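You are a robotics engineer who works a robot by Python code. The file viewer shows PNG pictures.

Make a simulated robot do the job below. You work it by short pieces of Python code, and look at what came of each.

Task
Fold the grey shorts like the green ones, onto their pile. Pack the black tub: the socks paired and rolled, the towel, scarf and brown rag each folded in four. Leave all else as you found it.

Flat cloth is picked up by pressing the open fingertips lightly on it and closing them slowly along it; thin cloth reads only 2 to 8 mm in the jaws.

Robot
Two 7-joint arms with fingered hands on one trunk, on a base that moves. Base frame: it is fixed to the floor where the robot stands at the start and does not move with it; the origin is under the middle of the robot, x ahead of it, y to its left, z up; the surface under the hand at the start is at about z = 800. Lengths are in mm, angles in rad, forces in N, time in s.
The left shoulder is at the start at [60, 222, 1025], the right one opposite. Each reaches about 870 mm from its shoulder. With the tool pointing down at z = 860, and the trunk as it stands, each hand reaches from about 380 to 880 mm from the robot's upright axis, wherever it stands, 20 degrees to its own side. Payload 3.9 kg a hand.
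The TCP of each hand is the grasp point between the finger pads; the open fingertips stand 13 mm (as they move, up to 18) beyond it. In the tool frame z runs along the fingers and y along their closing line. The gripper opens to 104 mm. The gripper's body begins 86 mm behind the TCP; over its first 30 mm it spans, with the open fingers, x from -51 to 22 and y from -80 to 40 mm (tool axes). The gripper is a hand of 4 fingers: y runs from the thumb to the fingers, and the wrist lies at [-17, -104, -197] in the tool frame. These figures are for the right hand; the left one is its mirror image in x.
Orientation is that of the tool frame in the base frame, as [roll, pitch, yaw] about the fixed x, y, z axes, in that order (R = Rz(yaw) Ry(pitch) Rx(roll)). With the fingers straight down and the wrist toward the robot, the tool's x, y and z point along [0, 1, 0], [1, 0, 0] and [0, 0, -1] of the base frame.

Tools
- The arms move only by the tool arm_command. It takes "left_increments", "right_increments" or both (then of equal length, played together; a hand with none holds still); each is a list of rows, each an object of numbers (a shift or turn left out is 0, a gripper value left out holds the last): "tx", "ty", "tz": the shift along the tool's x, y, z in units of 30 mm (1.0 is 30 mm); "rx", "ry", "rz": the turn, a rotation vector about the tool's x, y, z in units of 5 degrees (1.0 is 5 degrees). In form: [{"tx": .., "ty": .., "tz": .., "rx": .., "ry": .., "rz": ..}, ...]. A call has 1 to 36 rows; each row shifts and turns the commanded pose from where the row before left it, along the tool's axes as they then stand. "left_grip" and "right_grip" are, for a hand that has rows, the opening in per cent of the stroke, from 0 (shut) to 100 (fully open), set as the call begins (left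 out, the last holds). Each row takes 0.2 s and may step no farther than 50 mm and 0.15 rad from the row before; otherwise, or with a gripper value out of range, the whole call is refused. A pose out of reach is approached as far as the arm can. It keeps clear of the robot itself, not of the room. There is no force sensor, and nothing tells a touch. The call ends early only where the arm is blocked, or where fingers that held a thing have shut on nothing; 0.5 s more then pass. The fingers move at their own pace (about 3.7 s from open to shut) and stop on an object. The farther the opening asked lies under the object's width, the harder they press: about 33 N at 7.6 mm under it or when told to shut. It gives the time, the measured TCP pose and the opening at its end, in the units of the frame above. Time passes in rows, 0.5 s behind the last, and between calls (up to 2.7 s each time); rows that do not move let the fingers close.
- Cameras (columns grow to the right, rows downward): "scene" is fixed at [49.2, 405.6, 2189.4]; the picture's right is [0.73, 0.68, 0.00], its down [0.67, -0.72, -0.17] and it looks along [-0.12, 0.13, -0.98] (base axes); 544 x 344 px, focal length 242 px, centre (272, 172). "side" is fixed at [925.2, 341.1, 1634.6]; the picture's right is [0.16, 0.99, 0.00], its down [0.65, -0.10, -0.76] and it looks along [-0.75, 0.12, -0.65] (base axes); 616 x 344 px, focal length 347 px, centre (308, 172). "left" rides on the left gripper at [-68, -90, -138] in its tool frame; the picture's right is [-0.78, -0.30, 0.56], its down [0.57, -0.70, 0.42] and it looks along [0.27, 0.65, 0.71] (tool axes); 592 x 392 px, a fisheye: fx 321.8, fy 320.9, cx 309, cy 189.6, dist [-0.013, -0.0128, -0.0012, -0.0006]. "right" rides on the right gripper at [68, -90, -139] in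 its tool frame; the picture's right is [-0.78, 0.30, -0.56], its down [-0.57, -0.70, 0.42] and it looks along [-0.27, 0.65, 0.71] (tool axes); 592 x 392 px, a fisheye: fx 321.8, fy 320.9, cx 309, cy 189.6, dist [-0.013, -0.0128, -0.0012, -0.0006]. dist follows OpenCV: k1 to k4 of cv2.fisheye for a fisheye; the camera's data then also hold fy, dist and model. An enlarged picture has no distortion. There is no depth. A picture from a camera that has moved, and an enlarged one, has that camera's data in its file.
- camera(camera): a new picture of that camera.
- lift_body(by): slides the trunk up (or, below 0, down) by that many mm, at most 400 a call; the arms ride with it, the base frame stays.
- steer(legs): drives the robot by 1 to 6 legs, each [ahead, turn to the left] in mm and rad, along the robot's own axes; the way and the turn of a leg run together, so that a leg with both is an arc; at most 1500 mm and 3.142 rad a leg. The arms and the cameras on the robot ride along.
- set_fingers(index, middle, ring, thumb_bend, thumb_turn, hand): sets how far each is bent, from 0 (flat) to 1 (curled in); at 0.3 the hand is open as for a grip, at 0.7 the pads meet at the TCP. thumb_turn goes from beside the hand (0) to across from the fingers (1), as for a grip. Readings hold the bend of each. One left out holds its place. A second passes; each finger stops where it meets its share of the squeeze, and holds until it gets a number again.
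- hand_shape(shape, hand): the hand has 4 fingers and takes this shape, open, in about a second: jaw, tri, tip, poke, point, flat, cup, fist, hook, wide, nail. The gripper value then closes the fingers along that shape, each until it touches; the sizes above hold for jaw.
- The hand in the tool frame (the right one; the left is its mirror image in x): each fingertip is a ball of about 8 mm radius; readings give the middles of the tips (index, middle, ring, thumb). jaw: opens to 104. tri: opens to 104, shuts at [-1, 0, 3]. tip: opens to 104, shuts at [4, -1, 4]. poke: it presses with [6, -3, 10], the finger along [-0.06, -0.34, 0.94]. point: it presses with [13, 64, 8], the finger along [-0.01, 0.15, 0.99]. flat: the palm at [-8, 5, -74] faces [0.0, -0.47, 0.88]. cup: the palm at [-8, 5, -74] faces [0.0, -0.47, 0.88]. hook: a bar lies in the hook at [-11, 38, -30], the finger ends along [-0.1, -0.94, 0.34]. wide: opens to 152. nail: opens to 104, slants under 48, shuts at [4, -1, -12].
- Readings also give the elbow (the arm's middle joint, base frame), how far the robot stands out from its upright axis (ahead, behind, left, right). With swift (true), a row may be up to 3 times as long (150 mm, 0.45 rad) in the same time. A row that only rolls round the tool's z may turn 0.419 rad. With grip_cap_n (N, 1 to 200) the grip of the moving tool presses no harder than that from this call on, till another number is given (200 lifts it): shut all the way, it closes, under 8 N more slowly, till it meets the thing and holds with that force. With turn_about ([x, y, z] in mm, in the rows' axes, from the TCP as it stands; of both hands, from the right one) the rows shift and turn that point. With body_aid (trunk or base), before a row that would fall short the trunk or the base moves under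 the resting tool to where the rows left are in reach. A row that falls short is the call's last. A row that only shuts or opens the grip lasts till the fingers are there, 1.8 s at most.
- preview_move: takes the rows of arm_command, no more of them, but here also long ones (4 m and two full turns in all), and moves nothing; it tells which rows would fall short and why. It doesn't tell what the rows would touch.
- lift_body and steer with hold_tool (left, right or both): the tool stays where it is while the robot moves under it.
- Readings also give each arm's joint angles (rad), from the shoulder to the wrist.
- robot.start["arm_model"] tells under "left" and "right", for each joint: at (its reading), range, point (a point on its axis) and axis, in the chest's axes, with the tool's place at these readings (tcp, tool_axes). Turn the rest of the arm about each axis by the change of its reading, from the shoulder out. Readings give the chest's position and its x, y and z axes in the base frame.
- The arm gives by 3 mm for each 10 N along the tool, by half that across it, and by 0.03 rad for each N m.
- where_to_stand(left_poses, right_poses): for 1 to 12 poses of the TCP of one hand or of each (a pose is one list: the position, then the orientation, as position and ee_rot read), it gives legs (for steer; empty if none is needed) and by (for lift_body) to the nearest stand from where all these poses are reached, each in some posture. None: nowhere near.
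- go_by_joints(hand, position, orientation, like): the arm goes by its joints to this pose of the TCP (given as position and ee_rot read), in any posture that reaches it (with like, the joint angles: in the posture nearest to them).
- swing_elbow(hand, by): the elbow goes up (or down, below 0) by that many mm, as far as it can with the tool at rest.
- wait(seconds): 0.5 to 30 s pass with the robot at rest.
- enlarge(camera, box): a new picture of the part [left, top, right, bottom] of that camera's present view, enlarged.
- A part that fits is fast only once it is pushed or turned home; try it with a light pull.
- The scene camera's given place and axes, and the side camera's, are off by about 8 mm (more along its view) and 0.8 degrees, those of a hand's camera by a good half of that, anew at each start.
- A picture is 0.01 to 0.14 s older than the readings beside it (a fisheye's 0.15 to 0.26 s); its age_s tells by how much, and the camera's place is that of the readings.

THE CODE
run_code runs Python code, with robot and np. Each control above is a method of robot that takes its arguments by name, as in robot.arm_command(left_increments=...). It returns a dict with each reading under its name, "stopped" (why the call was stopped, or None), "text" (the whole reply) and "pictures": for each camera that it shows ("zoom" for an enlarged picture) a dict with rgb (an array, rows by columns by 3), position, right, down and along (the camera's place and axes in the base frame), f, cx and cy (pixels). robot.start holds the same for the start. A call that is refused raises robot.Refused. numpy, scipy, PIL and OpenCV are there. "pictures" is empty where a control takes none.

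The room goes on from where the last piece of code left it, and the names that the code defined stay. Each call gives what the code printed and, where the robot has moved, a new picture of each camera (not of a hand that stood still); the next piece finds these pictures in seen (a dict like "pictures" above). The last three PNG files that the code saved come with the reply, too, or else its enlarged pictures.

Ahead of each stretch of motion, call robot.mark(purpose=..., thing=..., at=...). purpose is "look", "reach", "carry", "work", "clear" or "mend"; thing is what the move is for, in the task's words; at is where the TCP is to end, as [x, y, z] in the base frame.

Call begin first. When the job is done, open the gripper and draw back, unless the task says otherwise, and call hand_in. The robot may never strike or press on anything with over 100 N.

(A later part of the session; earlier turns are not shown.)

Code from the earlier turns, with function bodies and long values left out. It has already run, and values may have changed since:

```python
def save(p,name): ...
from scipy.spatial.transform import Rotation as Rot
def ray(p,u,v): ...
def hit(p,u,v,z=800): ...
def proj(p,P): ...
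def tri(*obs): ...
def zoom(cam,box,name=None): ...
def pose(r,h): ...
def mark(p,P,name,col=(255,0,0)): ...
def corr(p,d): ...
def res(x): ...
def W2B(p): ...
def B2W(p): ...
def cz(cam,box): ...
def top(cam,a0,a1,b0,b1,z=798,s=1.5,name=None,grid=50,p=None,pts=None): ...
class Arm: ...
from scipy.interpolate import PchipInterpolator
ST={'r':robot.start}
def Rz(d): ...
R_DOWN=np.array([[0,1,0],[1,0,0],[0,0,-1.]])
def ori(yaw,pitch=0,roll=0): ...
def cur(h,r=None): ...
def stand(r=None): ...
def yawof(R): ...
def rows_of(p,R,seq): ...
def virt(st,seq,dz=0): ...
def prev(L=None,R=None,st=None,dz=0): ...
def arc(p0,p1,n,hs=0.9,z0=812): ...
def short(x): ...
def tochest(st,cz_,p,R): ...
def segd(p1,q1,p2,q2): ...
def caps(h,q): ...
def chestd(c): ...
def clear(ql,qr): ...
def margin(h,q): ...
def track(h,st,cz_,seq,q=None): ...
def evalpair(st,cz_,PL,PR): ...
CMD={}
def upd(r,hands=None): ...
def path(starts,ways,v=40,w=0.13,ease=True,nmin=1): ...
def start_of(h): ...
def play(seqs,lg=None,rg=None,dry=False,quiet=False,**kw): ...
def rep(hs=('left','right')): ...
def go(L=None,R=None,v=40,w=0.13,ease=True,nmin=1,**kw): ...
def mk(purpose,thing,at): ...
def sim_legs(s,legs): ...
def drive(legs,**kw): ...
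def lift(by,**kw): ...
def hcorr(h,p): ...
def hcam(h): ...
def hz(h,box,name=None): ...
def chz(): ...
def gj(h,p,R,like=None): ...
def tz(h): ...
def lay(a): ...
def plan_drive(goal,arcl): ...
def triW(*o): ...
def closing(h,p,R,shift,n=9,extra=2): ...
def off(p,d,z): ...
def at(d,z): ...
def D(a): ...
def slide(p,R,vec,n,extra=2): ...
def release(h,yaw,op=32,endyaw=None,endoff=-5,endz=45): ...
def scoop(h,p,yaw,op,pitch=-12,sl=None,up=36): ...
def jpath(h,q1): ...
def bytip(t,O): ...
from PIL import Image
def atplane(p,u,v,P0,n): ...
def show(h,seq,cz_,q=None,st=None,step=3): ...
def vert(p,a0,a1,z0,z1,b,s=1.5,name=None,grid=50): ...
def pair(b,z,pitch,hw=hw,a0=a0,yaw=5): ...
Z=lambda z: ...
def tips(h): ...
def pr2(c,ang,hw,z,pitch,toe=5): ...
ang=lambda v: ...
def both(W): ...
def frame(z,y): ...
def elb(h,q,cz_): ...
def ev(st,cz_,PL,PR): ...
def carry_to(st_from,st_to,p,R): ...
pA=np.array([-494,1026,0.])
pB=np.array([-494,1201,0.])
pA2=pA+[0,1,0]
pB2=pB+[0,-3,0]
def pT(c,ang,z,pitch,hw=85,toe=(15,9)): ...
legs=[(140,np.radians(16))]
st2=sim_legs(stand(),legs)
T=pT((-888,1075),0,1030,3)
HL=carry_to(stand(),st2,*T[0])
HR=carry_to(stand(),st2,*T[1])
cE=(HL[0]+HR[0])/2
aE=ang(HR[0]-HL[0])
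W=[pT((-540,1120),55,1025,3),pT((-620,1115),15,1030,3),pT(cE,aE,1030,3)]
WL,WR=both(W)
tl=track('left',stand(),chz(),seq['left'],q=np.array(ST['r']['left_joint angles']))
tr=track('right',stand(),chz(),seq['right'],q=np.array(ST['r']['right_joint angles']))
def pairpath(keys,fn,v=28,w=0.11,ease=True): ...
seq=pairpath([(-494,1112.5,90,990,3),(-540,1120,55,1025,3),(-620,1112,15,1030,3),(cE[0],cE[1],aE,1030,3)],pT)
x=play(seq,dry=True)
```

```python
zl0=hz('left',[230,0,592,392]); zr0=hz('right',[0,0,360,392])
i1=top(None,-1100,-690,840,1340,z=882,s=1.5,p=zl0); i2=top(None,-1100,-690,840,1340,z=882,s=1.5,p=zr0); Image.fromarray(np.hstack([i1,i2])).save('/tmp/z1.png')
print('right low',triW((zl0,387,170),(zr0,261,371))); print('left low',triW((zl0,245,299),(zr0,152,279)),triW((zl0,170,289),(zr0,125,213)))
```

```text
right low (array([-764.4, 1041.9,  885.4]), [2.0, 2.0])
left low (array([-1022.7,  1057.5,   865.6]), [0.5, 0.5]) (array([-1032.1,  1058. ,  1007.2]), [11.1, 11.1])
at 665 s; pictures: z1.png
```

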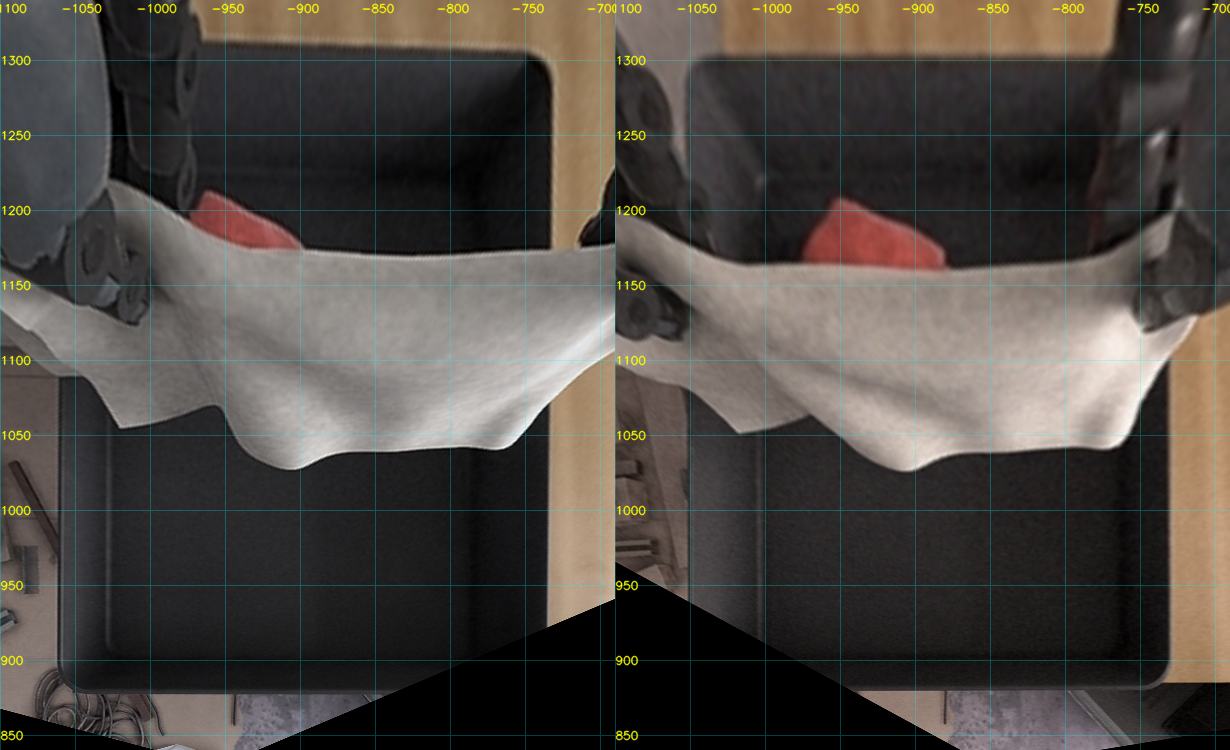

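```python
zs=cz('side',[300,15,330,40]); save(zs,'/tmp/z1.png'); zl1=hz('left',[480,80,592,200],'/tmp/z2.png'); zr1=hz('right',[170,260,330,380],'/tmp/z3.png')
for z in (865,890,915):
    print(z,proj(zs,W2B(np.array([B2W(hit(zl0,387,170,z=z))]))),B2W(hit(zl0,387,170,z=z)).round())
```

```text
865 [[254.6 383.7]] [-752. 1046.  865.]
890 [[222.2 317.1]] [-767. 1038.  890.]
915 [[189.5 249.8]] [-783. 1031.  915.]
at 665 s; pictures: z1.png, z2.png, z3.png
```

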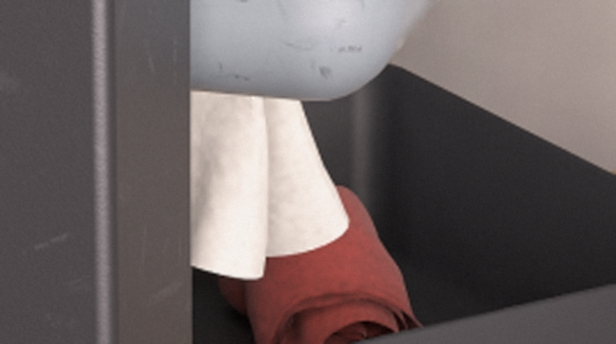

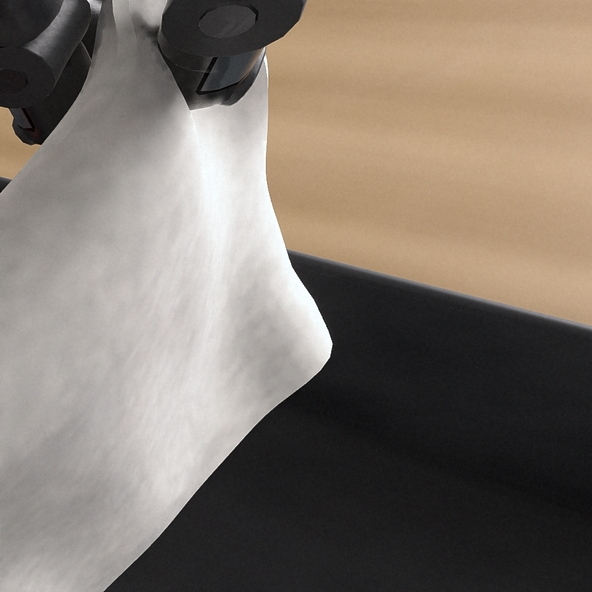

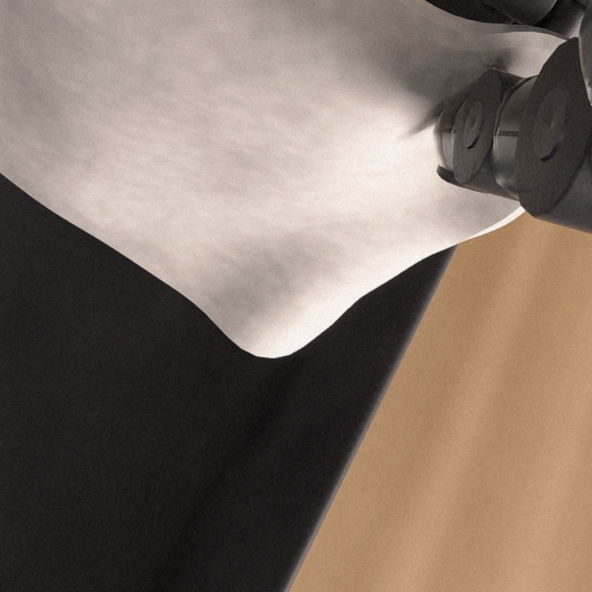

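```python
c0=(cur('left')[0]+cur('right')[0])/2
seq=pairpath([(c0[0],c0[1],0.4,1029.5,3),(-888,1086,0,975,3),(-888,1086,0,936,3),(-888,1045,0,921,6),(-888,1000,0,882,10),(-888,963,0,850,14)],pT,v=18)
x=play(seq,dry=True)
tr=show('right',seq['right'],chz(),q=np.array(ST['r']['right_joint angles'])); tl=show('left',seq['left'],chz(),q=np.array(ST['r']['left_joint angles']))
```

```text
16 rows: every row is in reach
right 0 [-802. 1076. 1021.] [ 1.7  0.4 -1.8  1.9  1.1 -1.6  2.5] 0
right 3 [-803. 1086.  972.] [ 1.4  0.4 -1.7  1.8  0.8 -1.7  2.4] 0
right 6 [-803. 1074.  929.] [ 1.2  0.3 -1.6  1.7  0.6 -1.7  2.3] 0
right 9 [-803. 1028.  909.] [ 1.   0.2 -1.6  1.6  0.4 -1.9  2.3] 0
right 12 [-803.  991.  874.] [ 0.5 -0.1 -1.3  1.3 -0.3 -1.8  1.9] 0
right 15 [-803.  963.  850.] [ 0.3 -0.3 -1.2  1.  -0.6 -1.7  1.9] 0
left 0 [-972. 1075. 1021.] [ 1.6  1.1 -2.1  1.5 -0.2  0.4  1.8] 0
left 3 [-973. 1086.  972.] [ 1.2  1.1 -1.6  1.3 -0.7  0.6  2. ] 0
left 6 [-973. 1074.  929.] [ 1.   1.  -1.5  1.2 -0.8  0.5  1.9] 0
left 9 [-973. 1028.  909.] [ 0.8  1.1 -1.4  1.3 -0.7  0.5  1.8] 0
left 12 [-973.  991.  874.] [ 0.6  1.1 -1.2  1.4 -0.6  0.5  1.5] 0
left 15 [-973.  963.  850.] [ 0.5  1.1 -1.1  1.3 -0.5  0.5  1.3] 0
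at 665 s; pictures: scene, side
```

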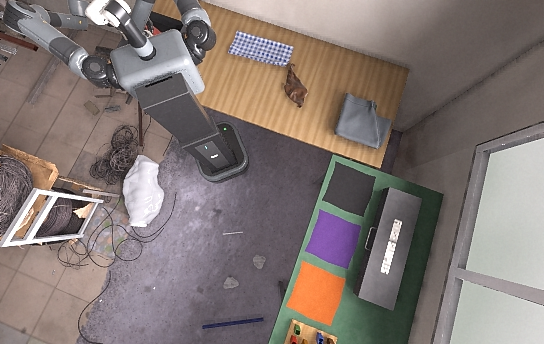

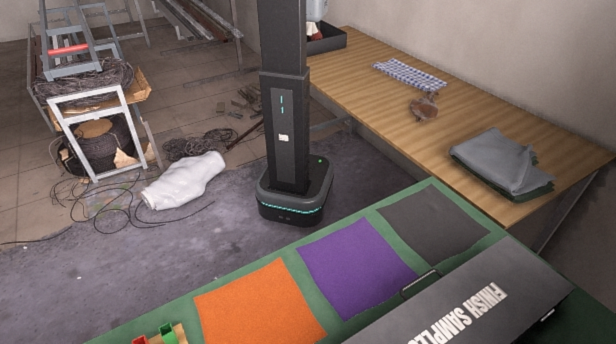

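```python
mk('carry','white towel',(-803,963,850))
play(seq)
hz('left',[230,0,592,392],'/tmp/z2.png'); hz('right',[0,0,360,392],'/tmp/z3.png');
```

```text
left t 668.7 at [-972.9  962.2  850.3] yaw 75 err [ 0.1 -0.8  0.3] w 0.0 q [ 0.9  1.2 -1.8  1.6  0.4  0.3  0.6] elb [-917.  588. 1260.]
right t 668.7 at [-802.5  962.   850.8] yaw 99 err [ 0.5 -1.   0.8] w 0.0 q [ 1.3 -0.1 -2.   1.3  0.8 -1.7  2.6] elb [-564. 1040. 1196.]
at 669 s; pictures: scene, right, left, side, z2.png, z3.png
```

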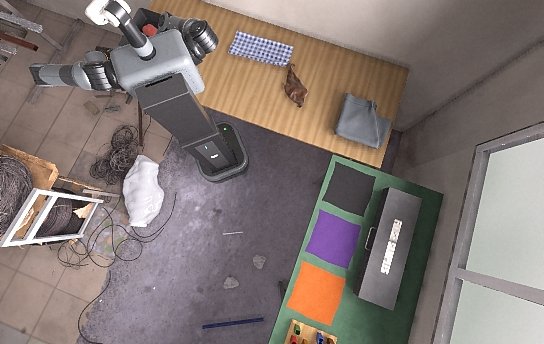

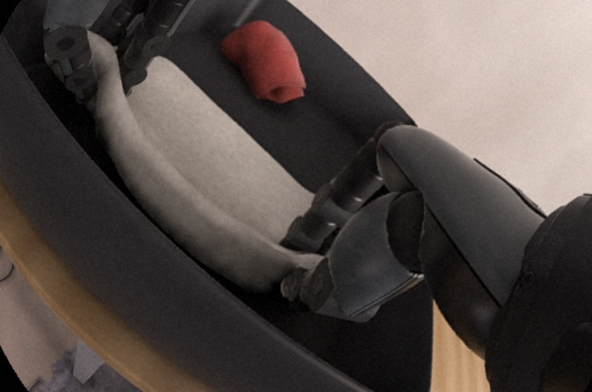

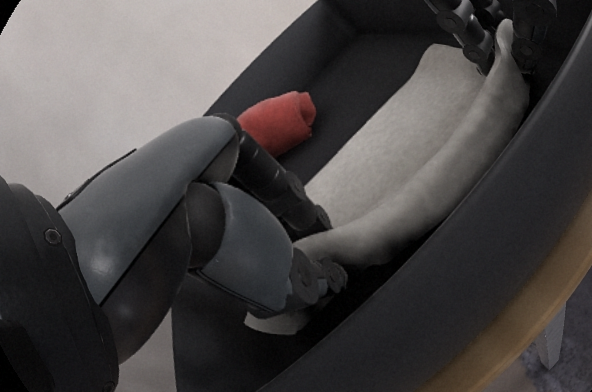

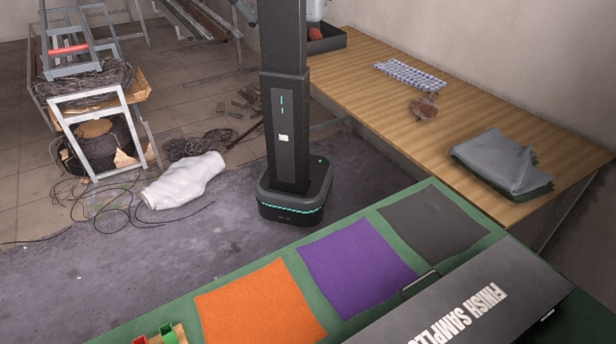

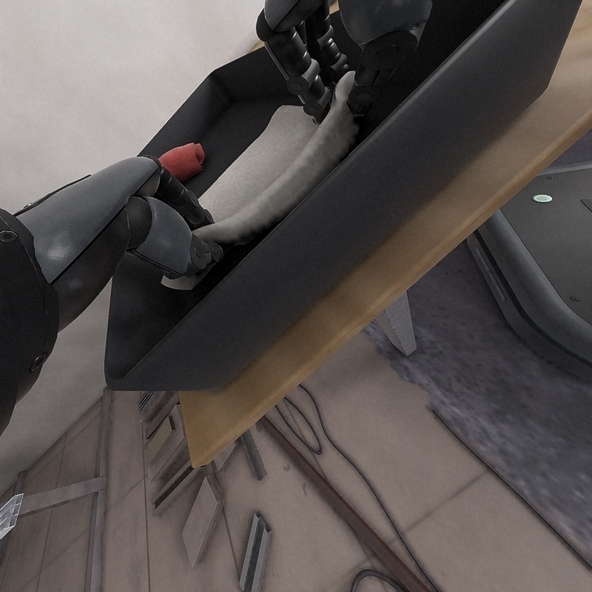

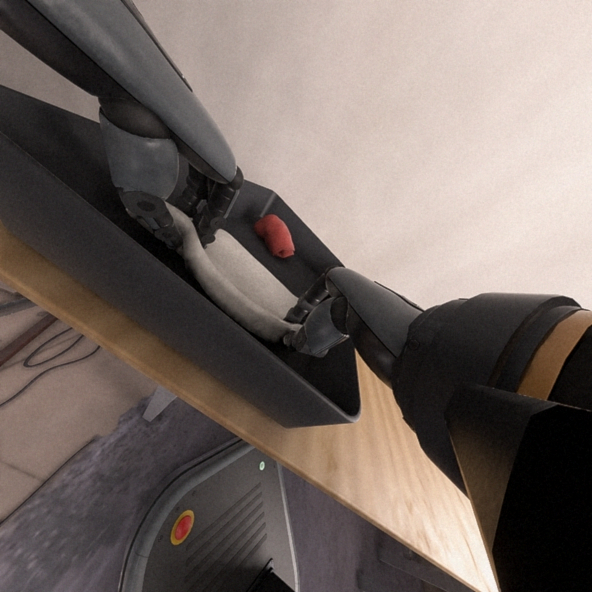

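```python
mk('clear','white towel',(-803,975,960))
sq={h:[CMD[h]]*4+slide(*CMD[h],np.array([0,2,45.]),5,0) for h in ('left','right')}
play(sq,lg=32,rg=32,quiet=True)
T=pT((-888,1000),0,965,3,hw=90)
go(L=[T[0]],R=[T[1]],v=25)
zl0=hz('left',[230,0,592,392],'/tmp/z2.png'); zr0=hz('right',[0,0,360,392],'/tmp/z3.png')
i1=top(None,-1080,-700,860,1320,z=815,s=1.6,p=zl0); i2=top(None,-1080,-700,860,1320,z=815,s=1.6,p=zr0); Image.fromarray(np.hstack([i1,i2])).save('/tmp/z1.png')
```

```text
left t 673.5 at [-977.3 1000.5  965.9] yaw 75 err [0.7 0.5 0.9] w 34.3 q [ 1.6  1.2 -2.3  1.7  0.2  0.3  1.2] elb [-924.  645. 1382.]
right t 673.5 at [-796.3  999.   966. ] yaw 99 err [ 1.7 -1.   1. ] w 33.9 q [ 1.2  0.2 -1.6  1.8  0.7 -1.9  2.4] elb [-518. 1132. 1218.]
at 673 s; pictures: scene, right, left, side, z2.png, z3.png, z1.png
```

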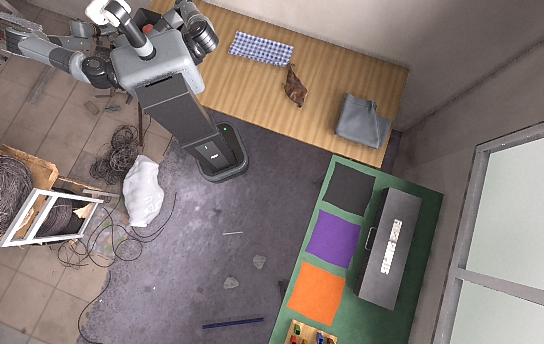

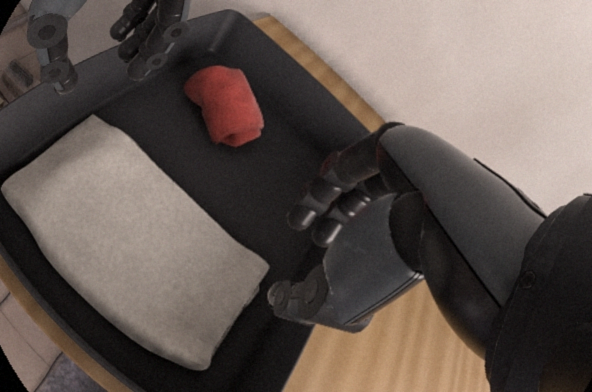

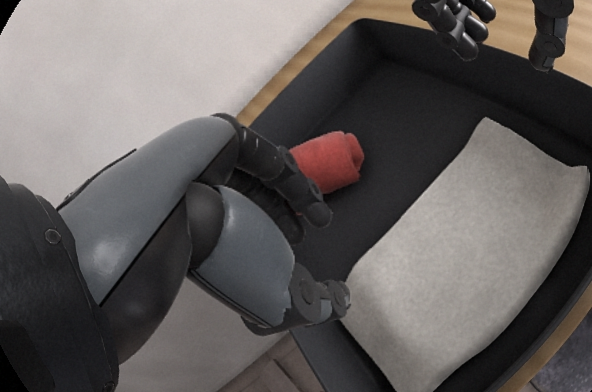

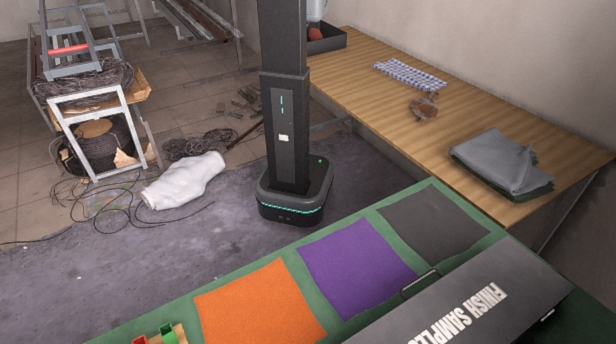

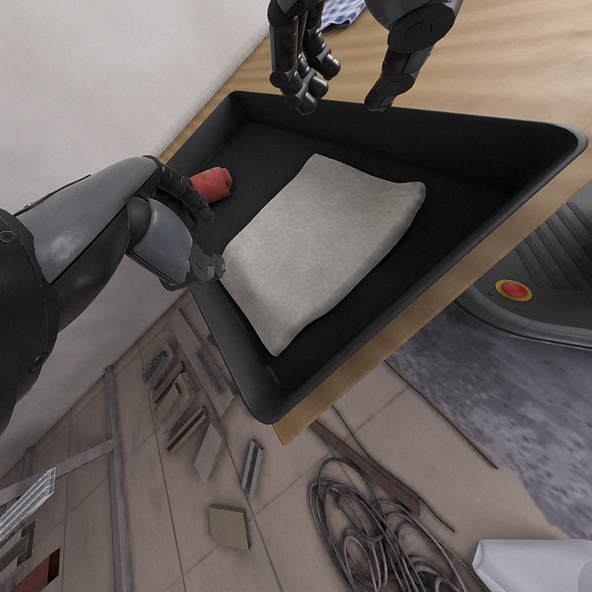

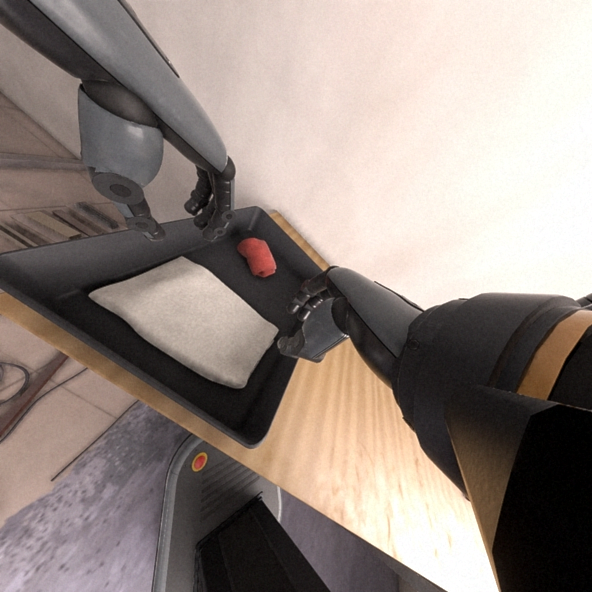

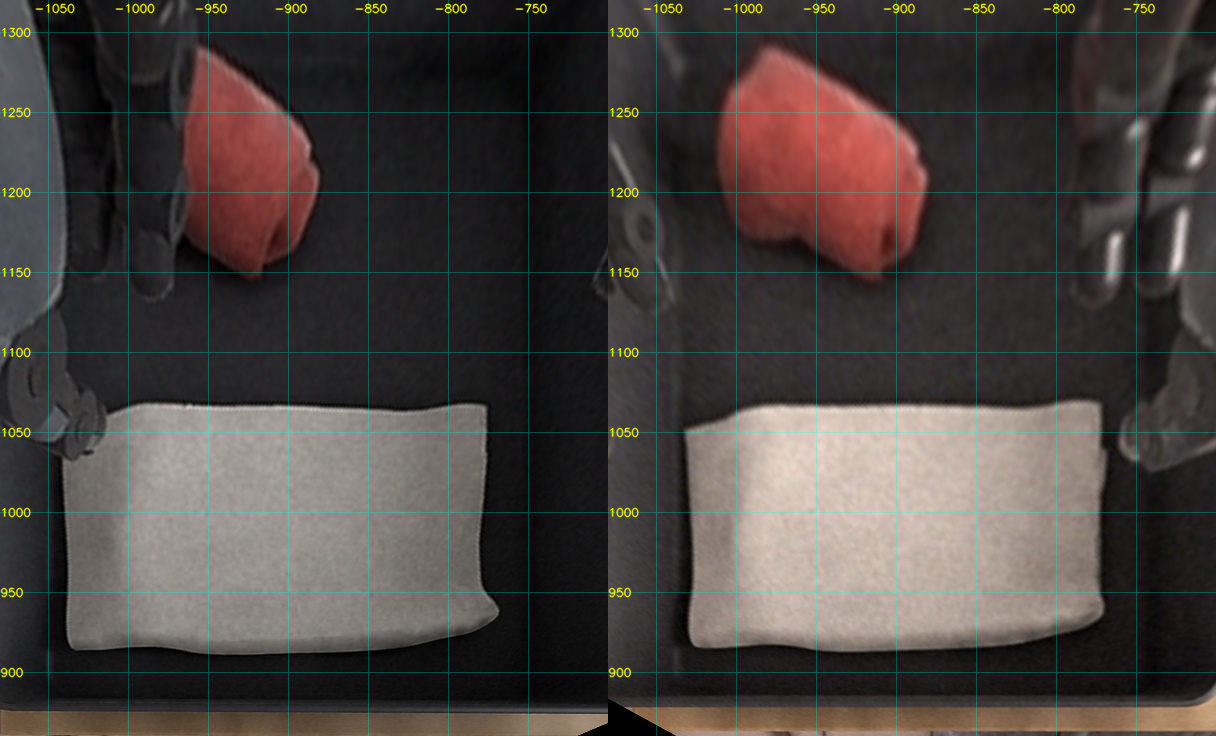

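```python
p1=hz('right',[170,240,290,380]); p2=hz('left',[330,230,450,392]); p3=hz('right',[0,100,130,230])
def bright(p,g=0.6): return (255*(p['rgb']/255.)**g).astype(np.uint8)
Image.fromarray(np.hstack([bright(p1),bright(p2),bright(p3)])).save('/tmp/z1.png')
zs=cz('side',[300,18,350,55]); save(zs,'/tmp/z2.png')
```

```text
at 673 s; pictures: z1.png, z2.png
```

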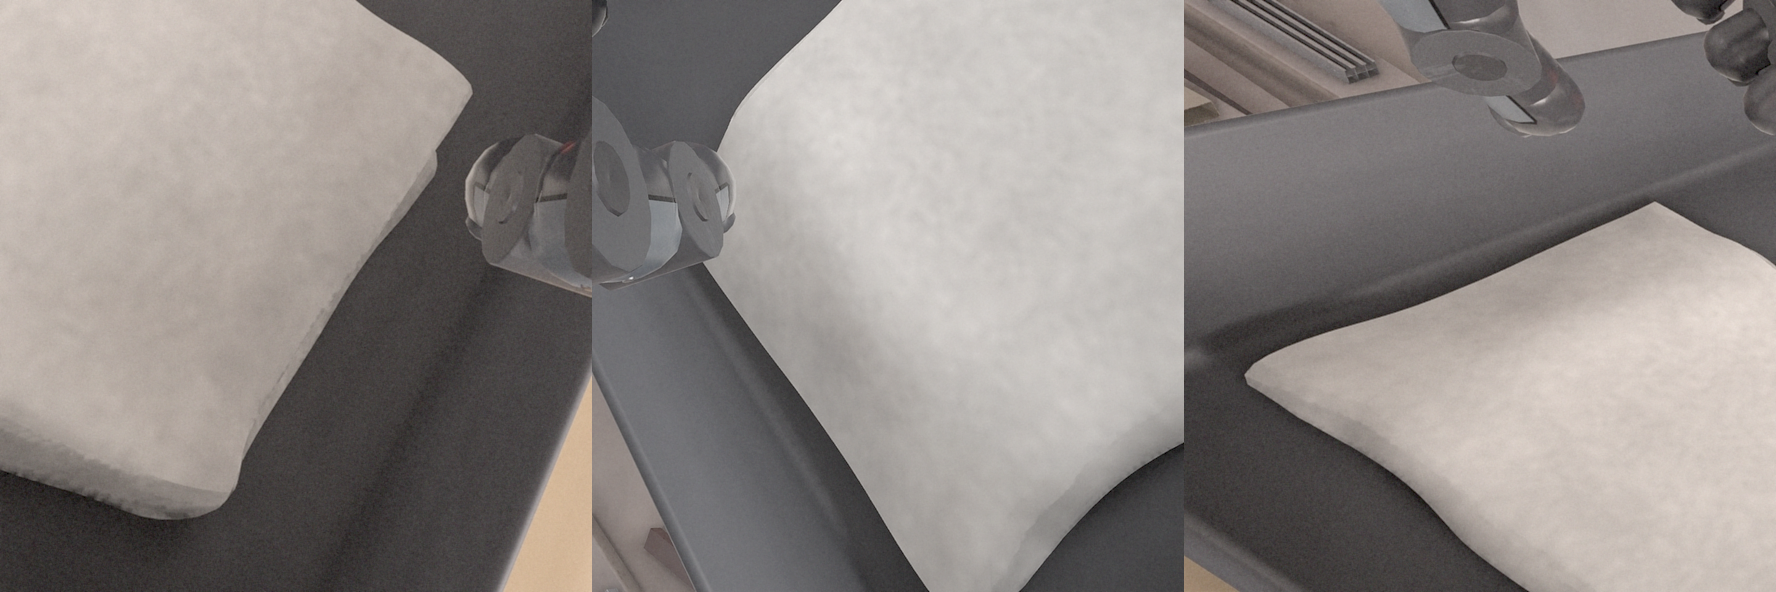

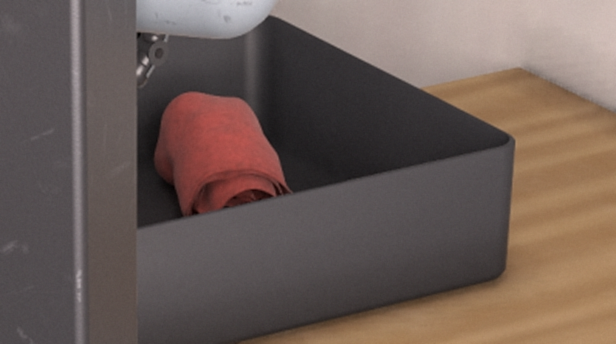

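```python
for name,PL,PR in [('Lfar',(np.array([-238,1400,812.]),ori(3,1)),(np.array([-234,1295,812.]),ori(183,1))),('Lnear',(np.array([-234,1295,812.]),ori(3,1)),(np.array([-238,1400,812.]),ori(183,1)))]:
    for st in [(-438,822,73),(-400,800,75),(-350,800,85),(-260,800,90)]:
        print(name,ev(st,1290,PL,PR))
print()
for a_,z_,pl_ in ((-780,1030,0),(-960,850,15)):
  for name,PL,PR in [('Lfar',(np.array([a_,1045,z_*1.]),ori(0,pl_)),(np.array([a_,940,z_*1.]),ori(180,-pl_))),('Lnear',(np.array([a_,940,z_*1.]),ori(0,pl_)),(np.array([a_,1045,z_*1.]),ori(180,-pl_)))]:
    for st in [(-438,780,135),(-500,700,125),(-580,620,115)]:
        print(name,a_,ev(st,1290,PL,PR))
```

```text
Lfar (-438, 822, 73) 1290 e 0 0 clr -3 m 0.70 0.77 elb 1101 1100 qL [ 0.8  0.3 -0.9  1.1  1.2 -0.8 -0.6] qR [ 0.7  0.5 -0.9  1.4  1.5 -1.2 -1.3]
Lfar (-400, 800, 75) 1290 e 0 0 clr -3 m 0.70 0.80 elb 1106 1100 qL [ 0.8  0.3 -0.9  1.   1.2 -0.9 -0.8] qR [ 0.7  0.5 -0.9  1.3  1.5 -1.2 -1.3]
Lfar (-350, 800, 85) 1290 e 0 0 clr -3 m 0.57 0.87 elb 1121 1090 qL [ 0.9  0.2 -0.9  0.9  1.3 -0.9 -0.9] qR [ 0.5  0.6 -0.8  1.5  1.4 -1.1 -1.1]
Lfar (-260, 800, 90) 1290 e 0 0 clr -3 m 0.65 0.95 elb 1115 1080 qL [ 0.8  0.2 -0.9  1.   1.4 -1.  -1. ] qR [ 0.5  0.5 -0.9  1.6  1.3 -1.1 -0.9]
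Lnear (-438, 822, 73) 1290 e 0 18 clr -17 m 0.80 0.09 elb 1065 1190 qL [ 0.5  0.4 -1.   1.5  0.8 -0.9 -0.3] qR [ 1.2 -0.  -0.8  0.1  1.6 -1.3 -1.8]
Lnear (-400, 800, 75) 1290 e 0 28 clr -27 m 0.83 0.56 elb 1069 1151 qL [ 0.5  0.4 -1.   1.5  0.9 -0.9 -0.4] qR [ 1.   0.2 -0.9  0.6  1.6 -1.2 -1.6]
Lnear (-350, 800, 85) 1290 e 0 0 clr -2 m 0.76 0.71 elb 1073 1129 qL [ 0.6  0.4 -1.   1.5  1.  -0.9 -0.5] qR [ 0.9  0.3 -0.8  0.8  1.5 -1.2 -1.4]
Lnear (-260, 800, 90) 1290 e 0 0 clr -2 m 0.86 0.70 elb 1074 1118 qL [ 0.6  0.5 -0.9  1.5  1.1 -1.  -0.7] qR [ 0.8  0.3 -0.8  0.9  1.4 -1.1 -1.2]

Lfar -780 (-438, 780, 135) 1290 e 0 0 clr -3 m 0.50 0.23 elb 1207 1110 qL [ 0.9  0.9 -0.9  2.   1.9 -1.5 -1.2] qR [ 0.8  0.4 -1.3  2.3  0.4 -1.5  1. ]
Lfar -780 (-500, 700, 125) 1290 e 0 0 clr -3 m 0.56 0.13 elb 1192 1105 qL [ 0.9  0.8 -0.8  2.   1.8 -1.4 -1. ] qR [ 0.7  0.6 -1.1  2.4  0.5 -1.4  0.7]
Lfar -780 (-580, 620, 115) 1290 e 0 0 clr -3 m 0.62 0.09 elb 1182 1112 qL [ 0.9  0.7 -0.8  1.9  1.7 -1.4 -0.9] qR [ 0.6  0.7 -1.   2.4  0.7 -1.3  0.4]
Lnear -780 (-438, 780, 135) 1290 e 0 0 clr -3 m 0.22 0.22 elb 1213 1117 qL [ 0.6  1.2 -0.7  2.3  1.9 -1.5 -1.2] qR [ 0.7  0.6 -1.   2.3  0.5 -1.4  0.7]
Lnear -780 (-500, 700, 125) 1290 e 0 0 clr -3 m 0.19 0.23 elb 1190 1125 qL [ 0.6  1.1 -0.7  2.3  1.8 -1.4 -1. ] qR [ 0.7  0.7 -0.9  2.3  0.7 -1.3  0.5]
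Lnear -780 (-580, 620, 115) 1290 e 0 0 clr -3 m 0.21 0.30 elb 1170 1137 qL [ 0.6  1.  -0.7  2.3  1.7 -1.4 -0.7] qR [ 0.7  0.8 -0.8  2.2  1.  -1.2  0.1]
Lfar -960 (-438, 780, 135) 1290 e 17 0 clr -31 m 0.15 0.20 elb 1168 1150 qL [ 1.   0.4 -0.7  0.4  1.6 -1.9 -2.2] qR [ 1.1 -0.2 -1.4  0.9  0.8 -1.   0.7]
Lfar -960 (-500, 700, 125) 1290 e 0 0 clr -3 m 0.29 0.31 elb 1151 1133 qL [ 0.9  0.5 -0.7  0.7  1.8 -1.7 -2. ] qR [ 1.  -0.1 -1.4  1.1  0.8 -1.1  0.5]
Lfar -960 (-580, 620, 115) 1290 e 0 0 clr -3 m 0.43 0.42 elb 1131 1120 qL [ 0.8  0.6 -0.7  1.   1.8 -1.6 -1.8] qR [ 0.9  0.  -1.3  1.3  0.8 -1.1  0.3]
Lnear -960 (-438, 780, 135) 1290 e 0 0 clr -3 m 0.24 0.34 elb 1153 1148 qL [ 0.7  0.8 -0.8  1.1  1.9 -1.8 -2.1] qR [ 1.1 -0.1 -1.3  0.9  0.9 -1.   0.4]
Lnear -960 (-500, 700, 125) 1290 e 0 0 clr -3 m 0.37 0.37 elb 1137 1145 qL [ 0.6  0.9 -0.7  1.3  1.9 -1.6 -1.9] qR [ 1.  -0.  -1.2  1.   0.9 -1.   0.2]
Lnear -960 (-580, 620, 115) 1290 e 0 0 clr -3 m 0.50 0.42 elb 1119 1144 qL [ 0.4  0.8 -0.6  1.5  1.9 -1.5 -1.7] qR [ 1.   0.  -1.2  1.   1.  -1.   0. ]
at 673 s; pictures: none, as the robot has not moved
```

```python
legs=[(75,np.radians(-56))]; st2=sim_legs(stand(),legs); print(st2)
HL=carry_to(stand(),st2,(-240,1408,935),ori(3,1)); HR=carry_to(stand(),st2,(-232,1288,935),ori(183,1)); print(HL[0],HR[0])
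WL=[((-960,1100,975),ori(68,2)),((-920,1200,965),ori(62,1)),HL]; WR=[((-770,1060,975),ori(140,2)),((-760,1140,965),ori(195,1)),HR]
seq=path({h:start_of(h) for h in ('left','right')},{'left':WL,'right':WR},v=40,w=0.14)
tl=track('left',stand(),chz(),seq['left'],q=np.array(ST['r']['left_joint angles'])); tr=track('right',stand(),chz(),seq['right'],q=np.array(ST['r']['right_joint angles']))
print([round(clear(a[0],b[0])) for a,b in zip(tl,tr)],tl[-1][0].round(1),tr[-1][0].round(1),tl[-1][1],tr[-1][1])
x=play(seq,dry=True)
```

```text
[-436.6  803.8   77. ]
[-808.9 1235.1  935. ] [-704.9 1174.6  935. ]
[37, 60, 83, 103, 104, 104, 102, 100, 97, 94, 89, 82, 74, 65, 54, 42, 29, 18, 13] [ 1.2  0.4 -1.4  0.8 -1.1  0.8  2.1] [ 0.8  0.8 -0.9  1.7  1.7 -1.2 -1.1] 0.03365698744323038 8.741185001762562e-05
19 rows: every row is in reach
at 673 s; pictures: scene, side
```

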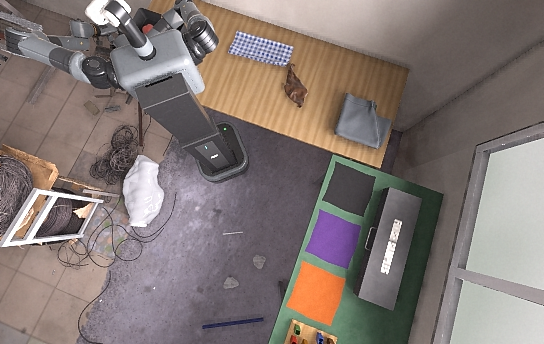

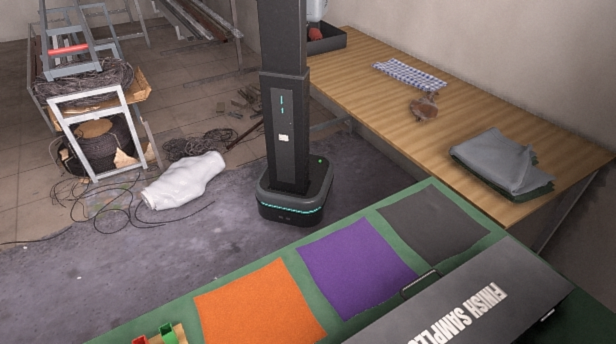

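```python
import inspect
print(stand(), chz(), cur('left'), cur('right'))
print(legs)
print({k:len(v) for k,v in seq.items()} if isinstance(seq,dict) else type(seq))
```

```text
[-418.   734.2  133. ] 1310.5 (array([-977.3, 1000.5,  965.9]), array([[-1. ,  0.3,  0. ],
       [ 0.3,  1. ,  0.1],
       [ 0. ,  0.1, -1. ]])) (array([-796.3,  999. ,  966. ]), array([[-1. , -0.2, -0. ],
       [-0.2,  1. ,  0.1],
       [-0. ,  0.1, -1. ]]))
[(75, np.float64(-0.9773843811168246))]
{'left': 19, 'right': 19}
at 673 s; pictures: none, as the robot has not moved
```

```python
im=top('side',-520,250,950,1520,z=800,s=1.5,name='t1.png')
im=top('scene',-1100,250,820,1560,z=800,s=1.0,name='t2.png')
p=robot.camera(camera='side')['pictures']['side']; Image.fromarray(p['rgb']).resize((1232,688)).save('t3.png')
for h in seq:
    for i in range(0,19,3): print(h,i,seq[h][i][0].round())
```

```text
left 0 [-977. 1012.  967.]
left 3 [-967. 1071.  974.]
left 6 [-954. 1123.  975.]
left 9 [-939. 1170.  971.]
left 12 [-916. 1203.  964.]
left 15 [-863. 1225.  950.]
left 18 [-809. 1235.  935.]
right 0 [-794. 1006.  967.]
right 3 [-776. 1041.  974.]
right 6 [-768. 1076.  975.]
right 9 [-764. 1114.  971.]
right 12 [-759. 1143.  964.]
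right 15 [-734. 1164.  950.]
right 18 [-705. 1175.  935.]
at 673 s; pictures: t1.png, t2.png, t3.png
```

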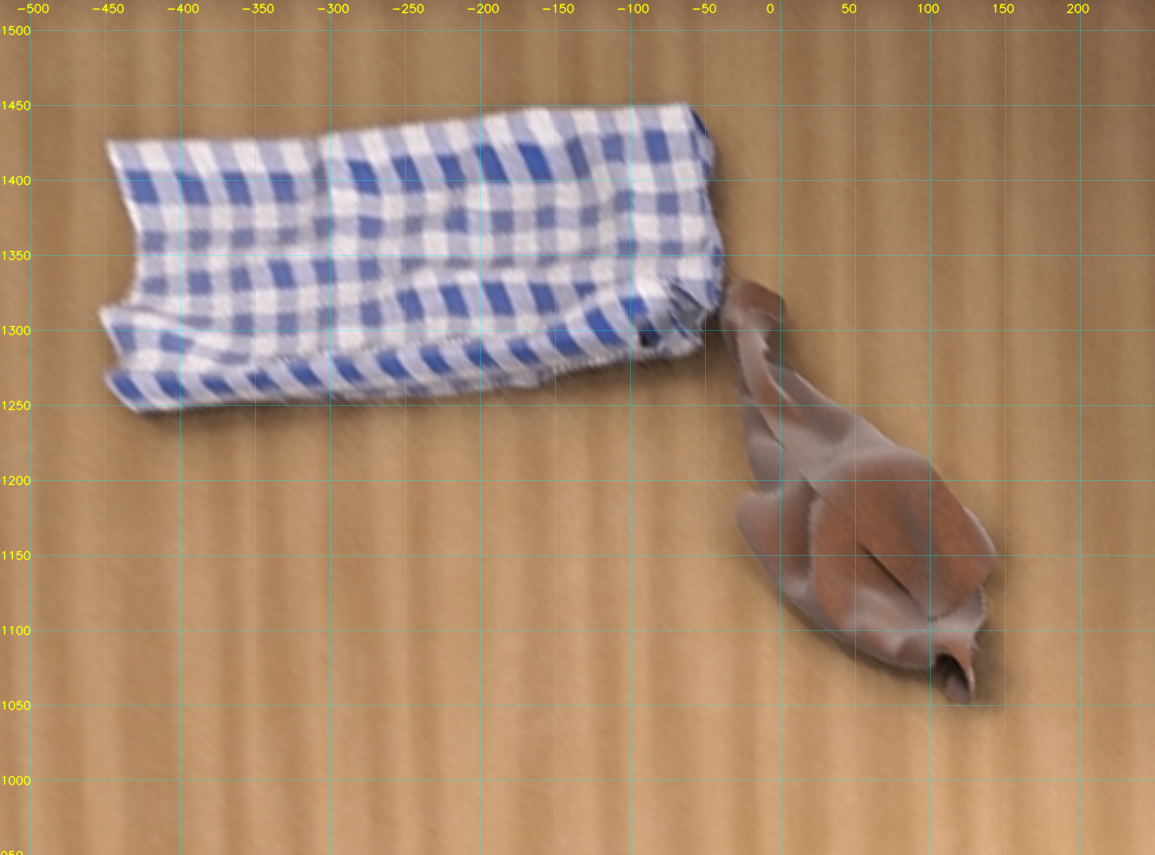

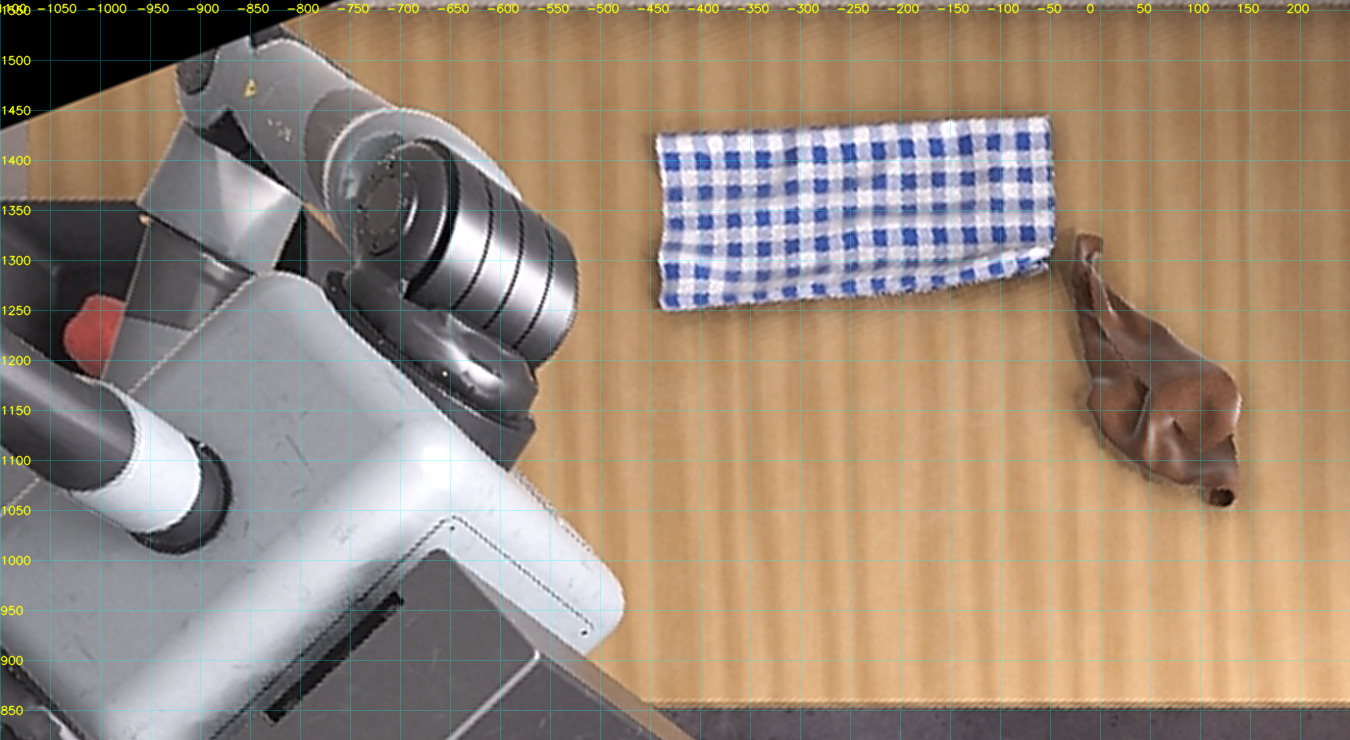

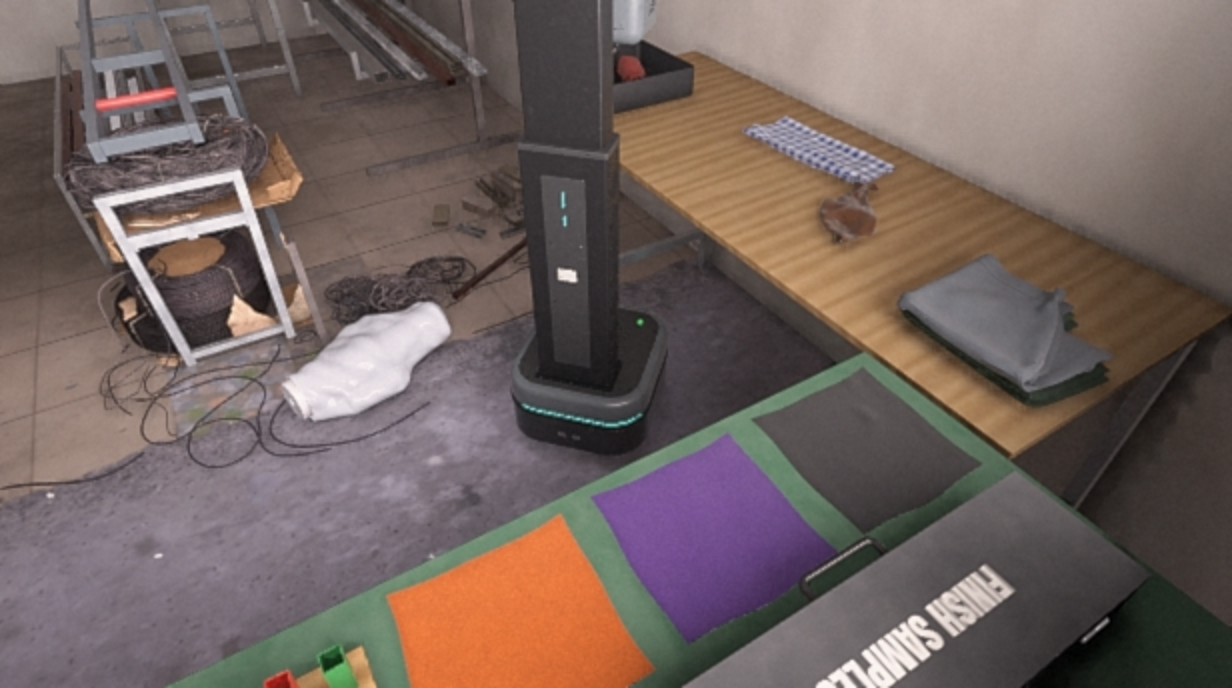

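```python
mk('reach','checked scarf',(-236,1350,935))
r=play(seq,lg=66,rg=66)
if not r['stopped']:
    drive(legs); rep(['left','right'])
print(chz())
```

```text
left t 677.8 at [-807.8 1235.7  935.3] yaw 59 err [1.1 0.6 0.3] w 67.9 q [ 1.5  0.4 -2.2  1.   0.1  0.5  1.7] elb [-847.  854. 1308.]
right t 677.8 at [-704.  1174.6  935.2] yaw -121 err [ 0.9 -0.1  0.2] w 68.2 q [ 1.8  0.7 -2.6  1.5  0.3  0.7  0.8] elb [-441. 1207. 1390.]
stand [-438.2  807.    78. ] None
left t 681.0 at [-250.5 1413.3  935.3] yaw 4 err None w 67.9 q [ 1.5  0.4 -2.2  1.   0.1  0.5  1.7] elb [-586. 1227. 1307.]
right t 681.0 at [-240.5 1293.2  935.2] yaw -176 err None w 68.2 q [ 1.8  0.7 -2.6  1.5  0.3  0.7  0.8] elb [ -63. 1095. 1391.]
1309.3
at 681 s; pictures: scene, right, left, side
```

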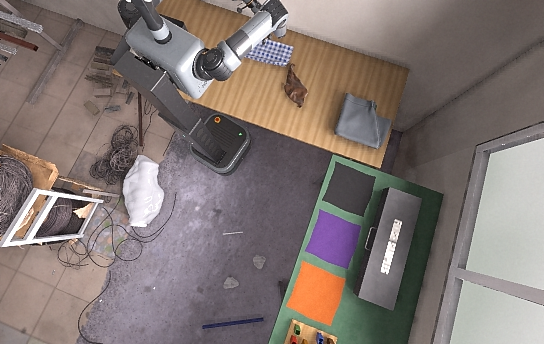

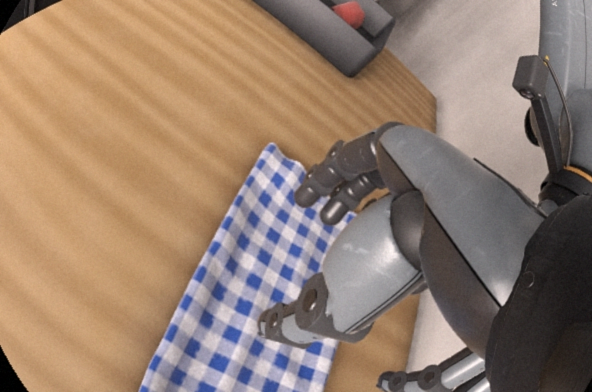

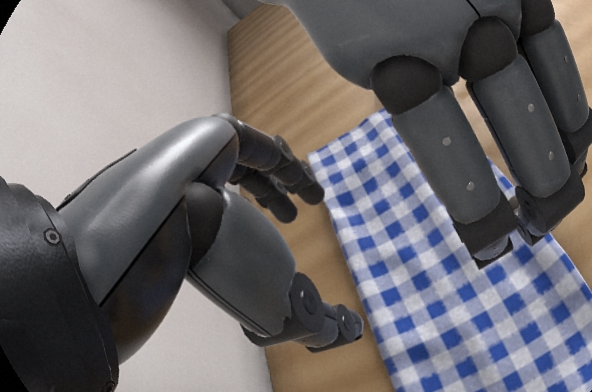

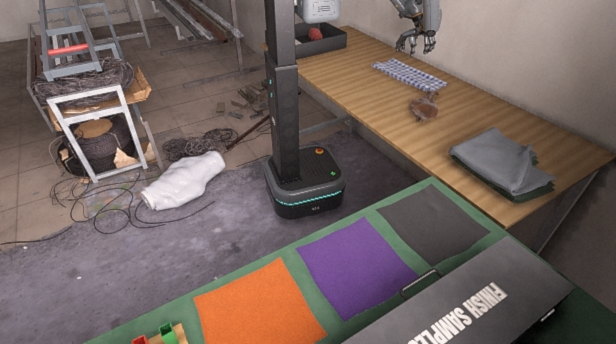

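```python
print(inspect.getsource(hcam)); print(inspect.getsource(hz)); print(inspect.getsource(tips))
pl=hcam('left'); pr=hcam('right')
T=[q for h in('left','right') for q in tips(h)]
print(np.array(T).round())
i1=top('left',-500,20,1200,1500,z=801,s=2,p=pl,name='t1.png',pts=T)
i2=top('right',-500,20,1200,1500,z=801,s=2,p=pr,name='t2.png',pts=T)
i3=top('side',-500,20,1200,1500,z=801,s=2,name='t3.png',pts=T)
```

```text
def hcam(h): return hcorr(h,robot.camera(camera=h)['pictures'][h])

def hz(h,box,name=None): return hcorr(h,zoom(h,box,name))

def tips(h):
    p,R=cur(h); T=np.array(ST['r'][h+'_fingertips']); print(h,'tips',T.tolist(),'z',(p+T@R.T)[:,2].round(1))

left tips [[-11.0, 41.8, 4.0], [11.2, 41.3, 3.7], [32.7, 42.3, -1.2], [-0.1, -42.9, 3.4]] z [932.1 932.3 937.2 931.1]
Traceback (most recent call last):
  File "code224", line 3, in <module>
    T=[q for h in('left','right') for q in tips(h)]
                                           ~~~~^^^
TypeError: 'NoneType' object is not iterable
at 681 s; pictures: none, as the robot has not moved
```

```python
def tipw(h,pose=None):
    p,R=cur(h) if pose is None else pose; T=np.array(ST['r'][h+'_fingertips']); return p+T@R.T
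T=[q for h in('left','right') for q in tipw(h)]
print(np.array(T).round())
i1=top('left',-500,20,1200,1500,z=801,s=2,p=pl,name='t1.png',pts=T)
i2=top('right',-500,20,1200,1500,z=801,s=2,p=pr,name='t2.png',pts=T)
i3=top('side',-500,20,1200,1500,z=801,s=2,name='t3.png',pts=T)
```

```text
[[-208. 1405.  932.]
 [-210. 1427.  932.]
 [-210. 1449.  937.]
 [-293. 1411.  931.]
 [-281. 1280.  932.]
 [-283. 1301.  932.]
 [-285. 1323.  936.]
 [-198. 1296.  931.]]
at 681 s; pictures: t1.png, t2.png, t3.png
```

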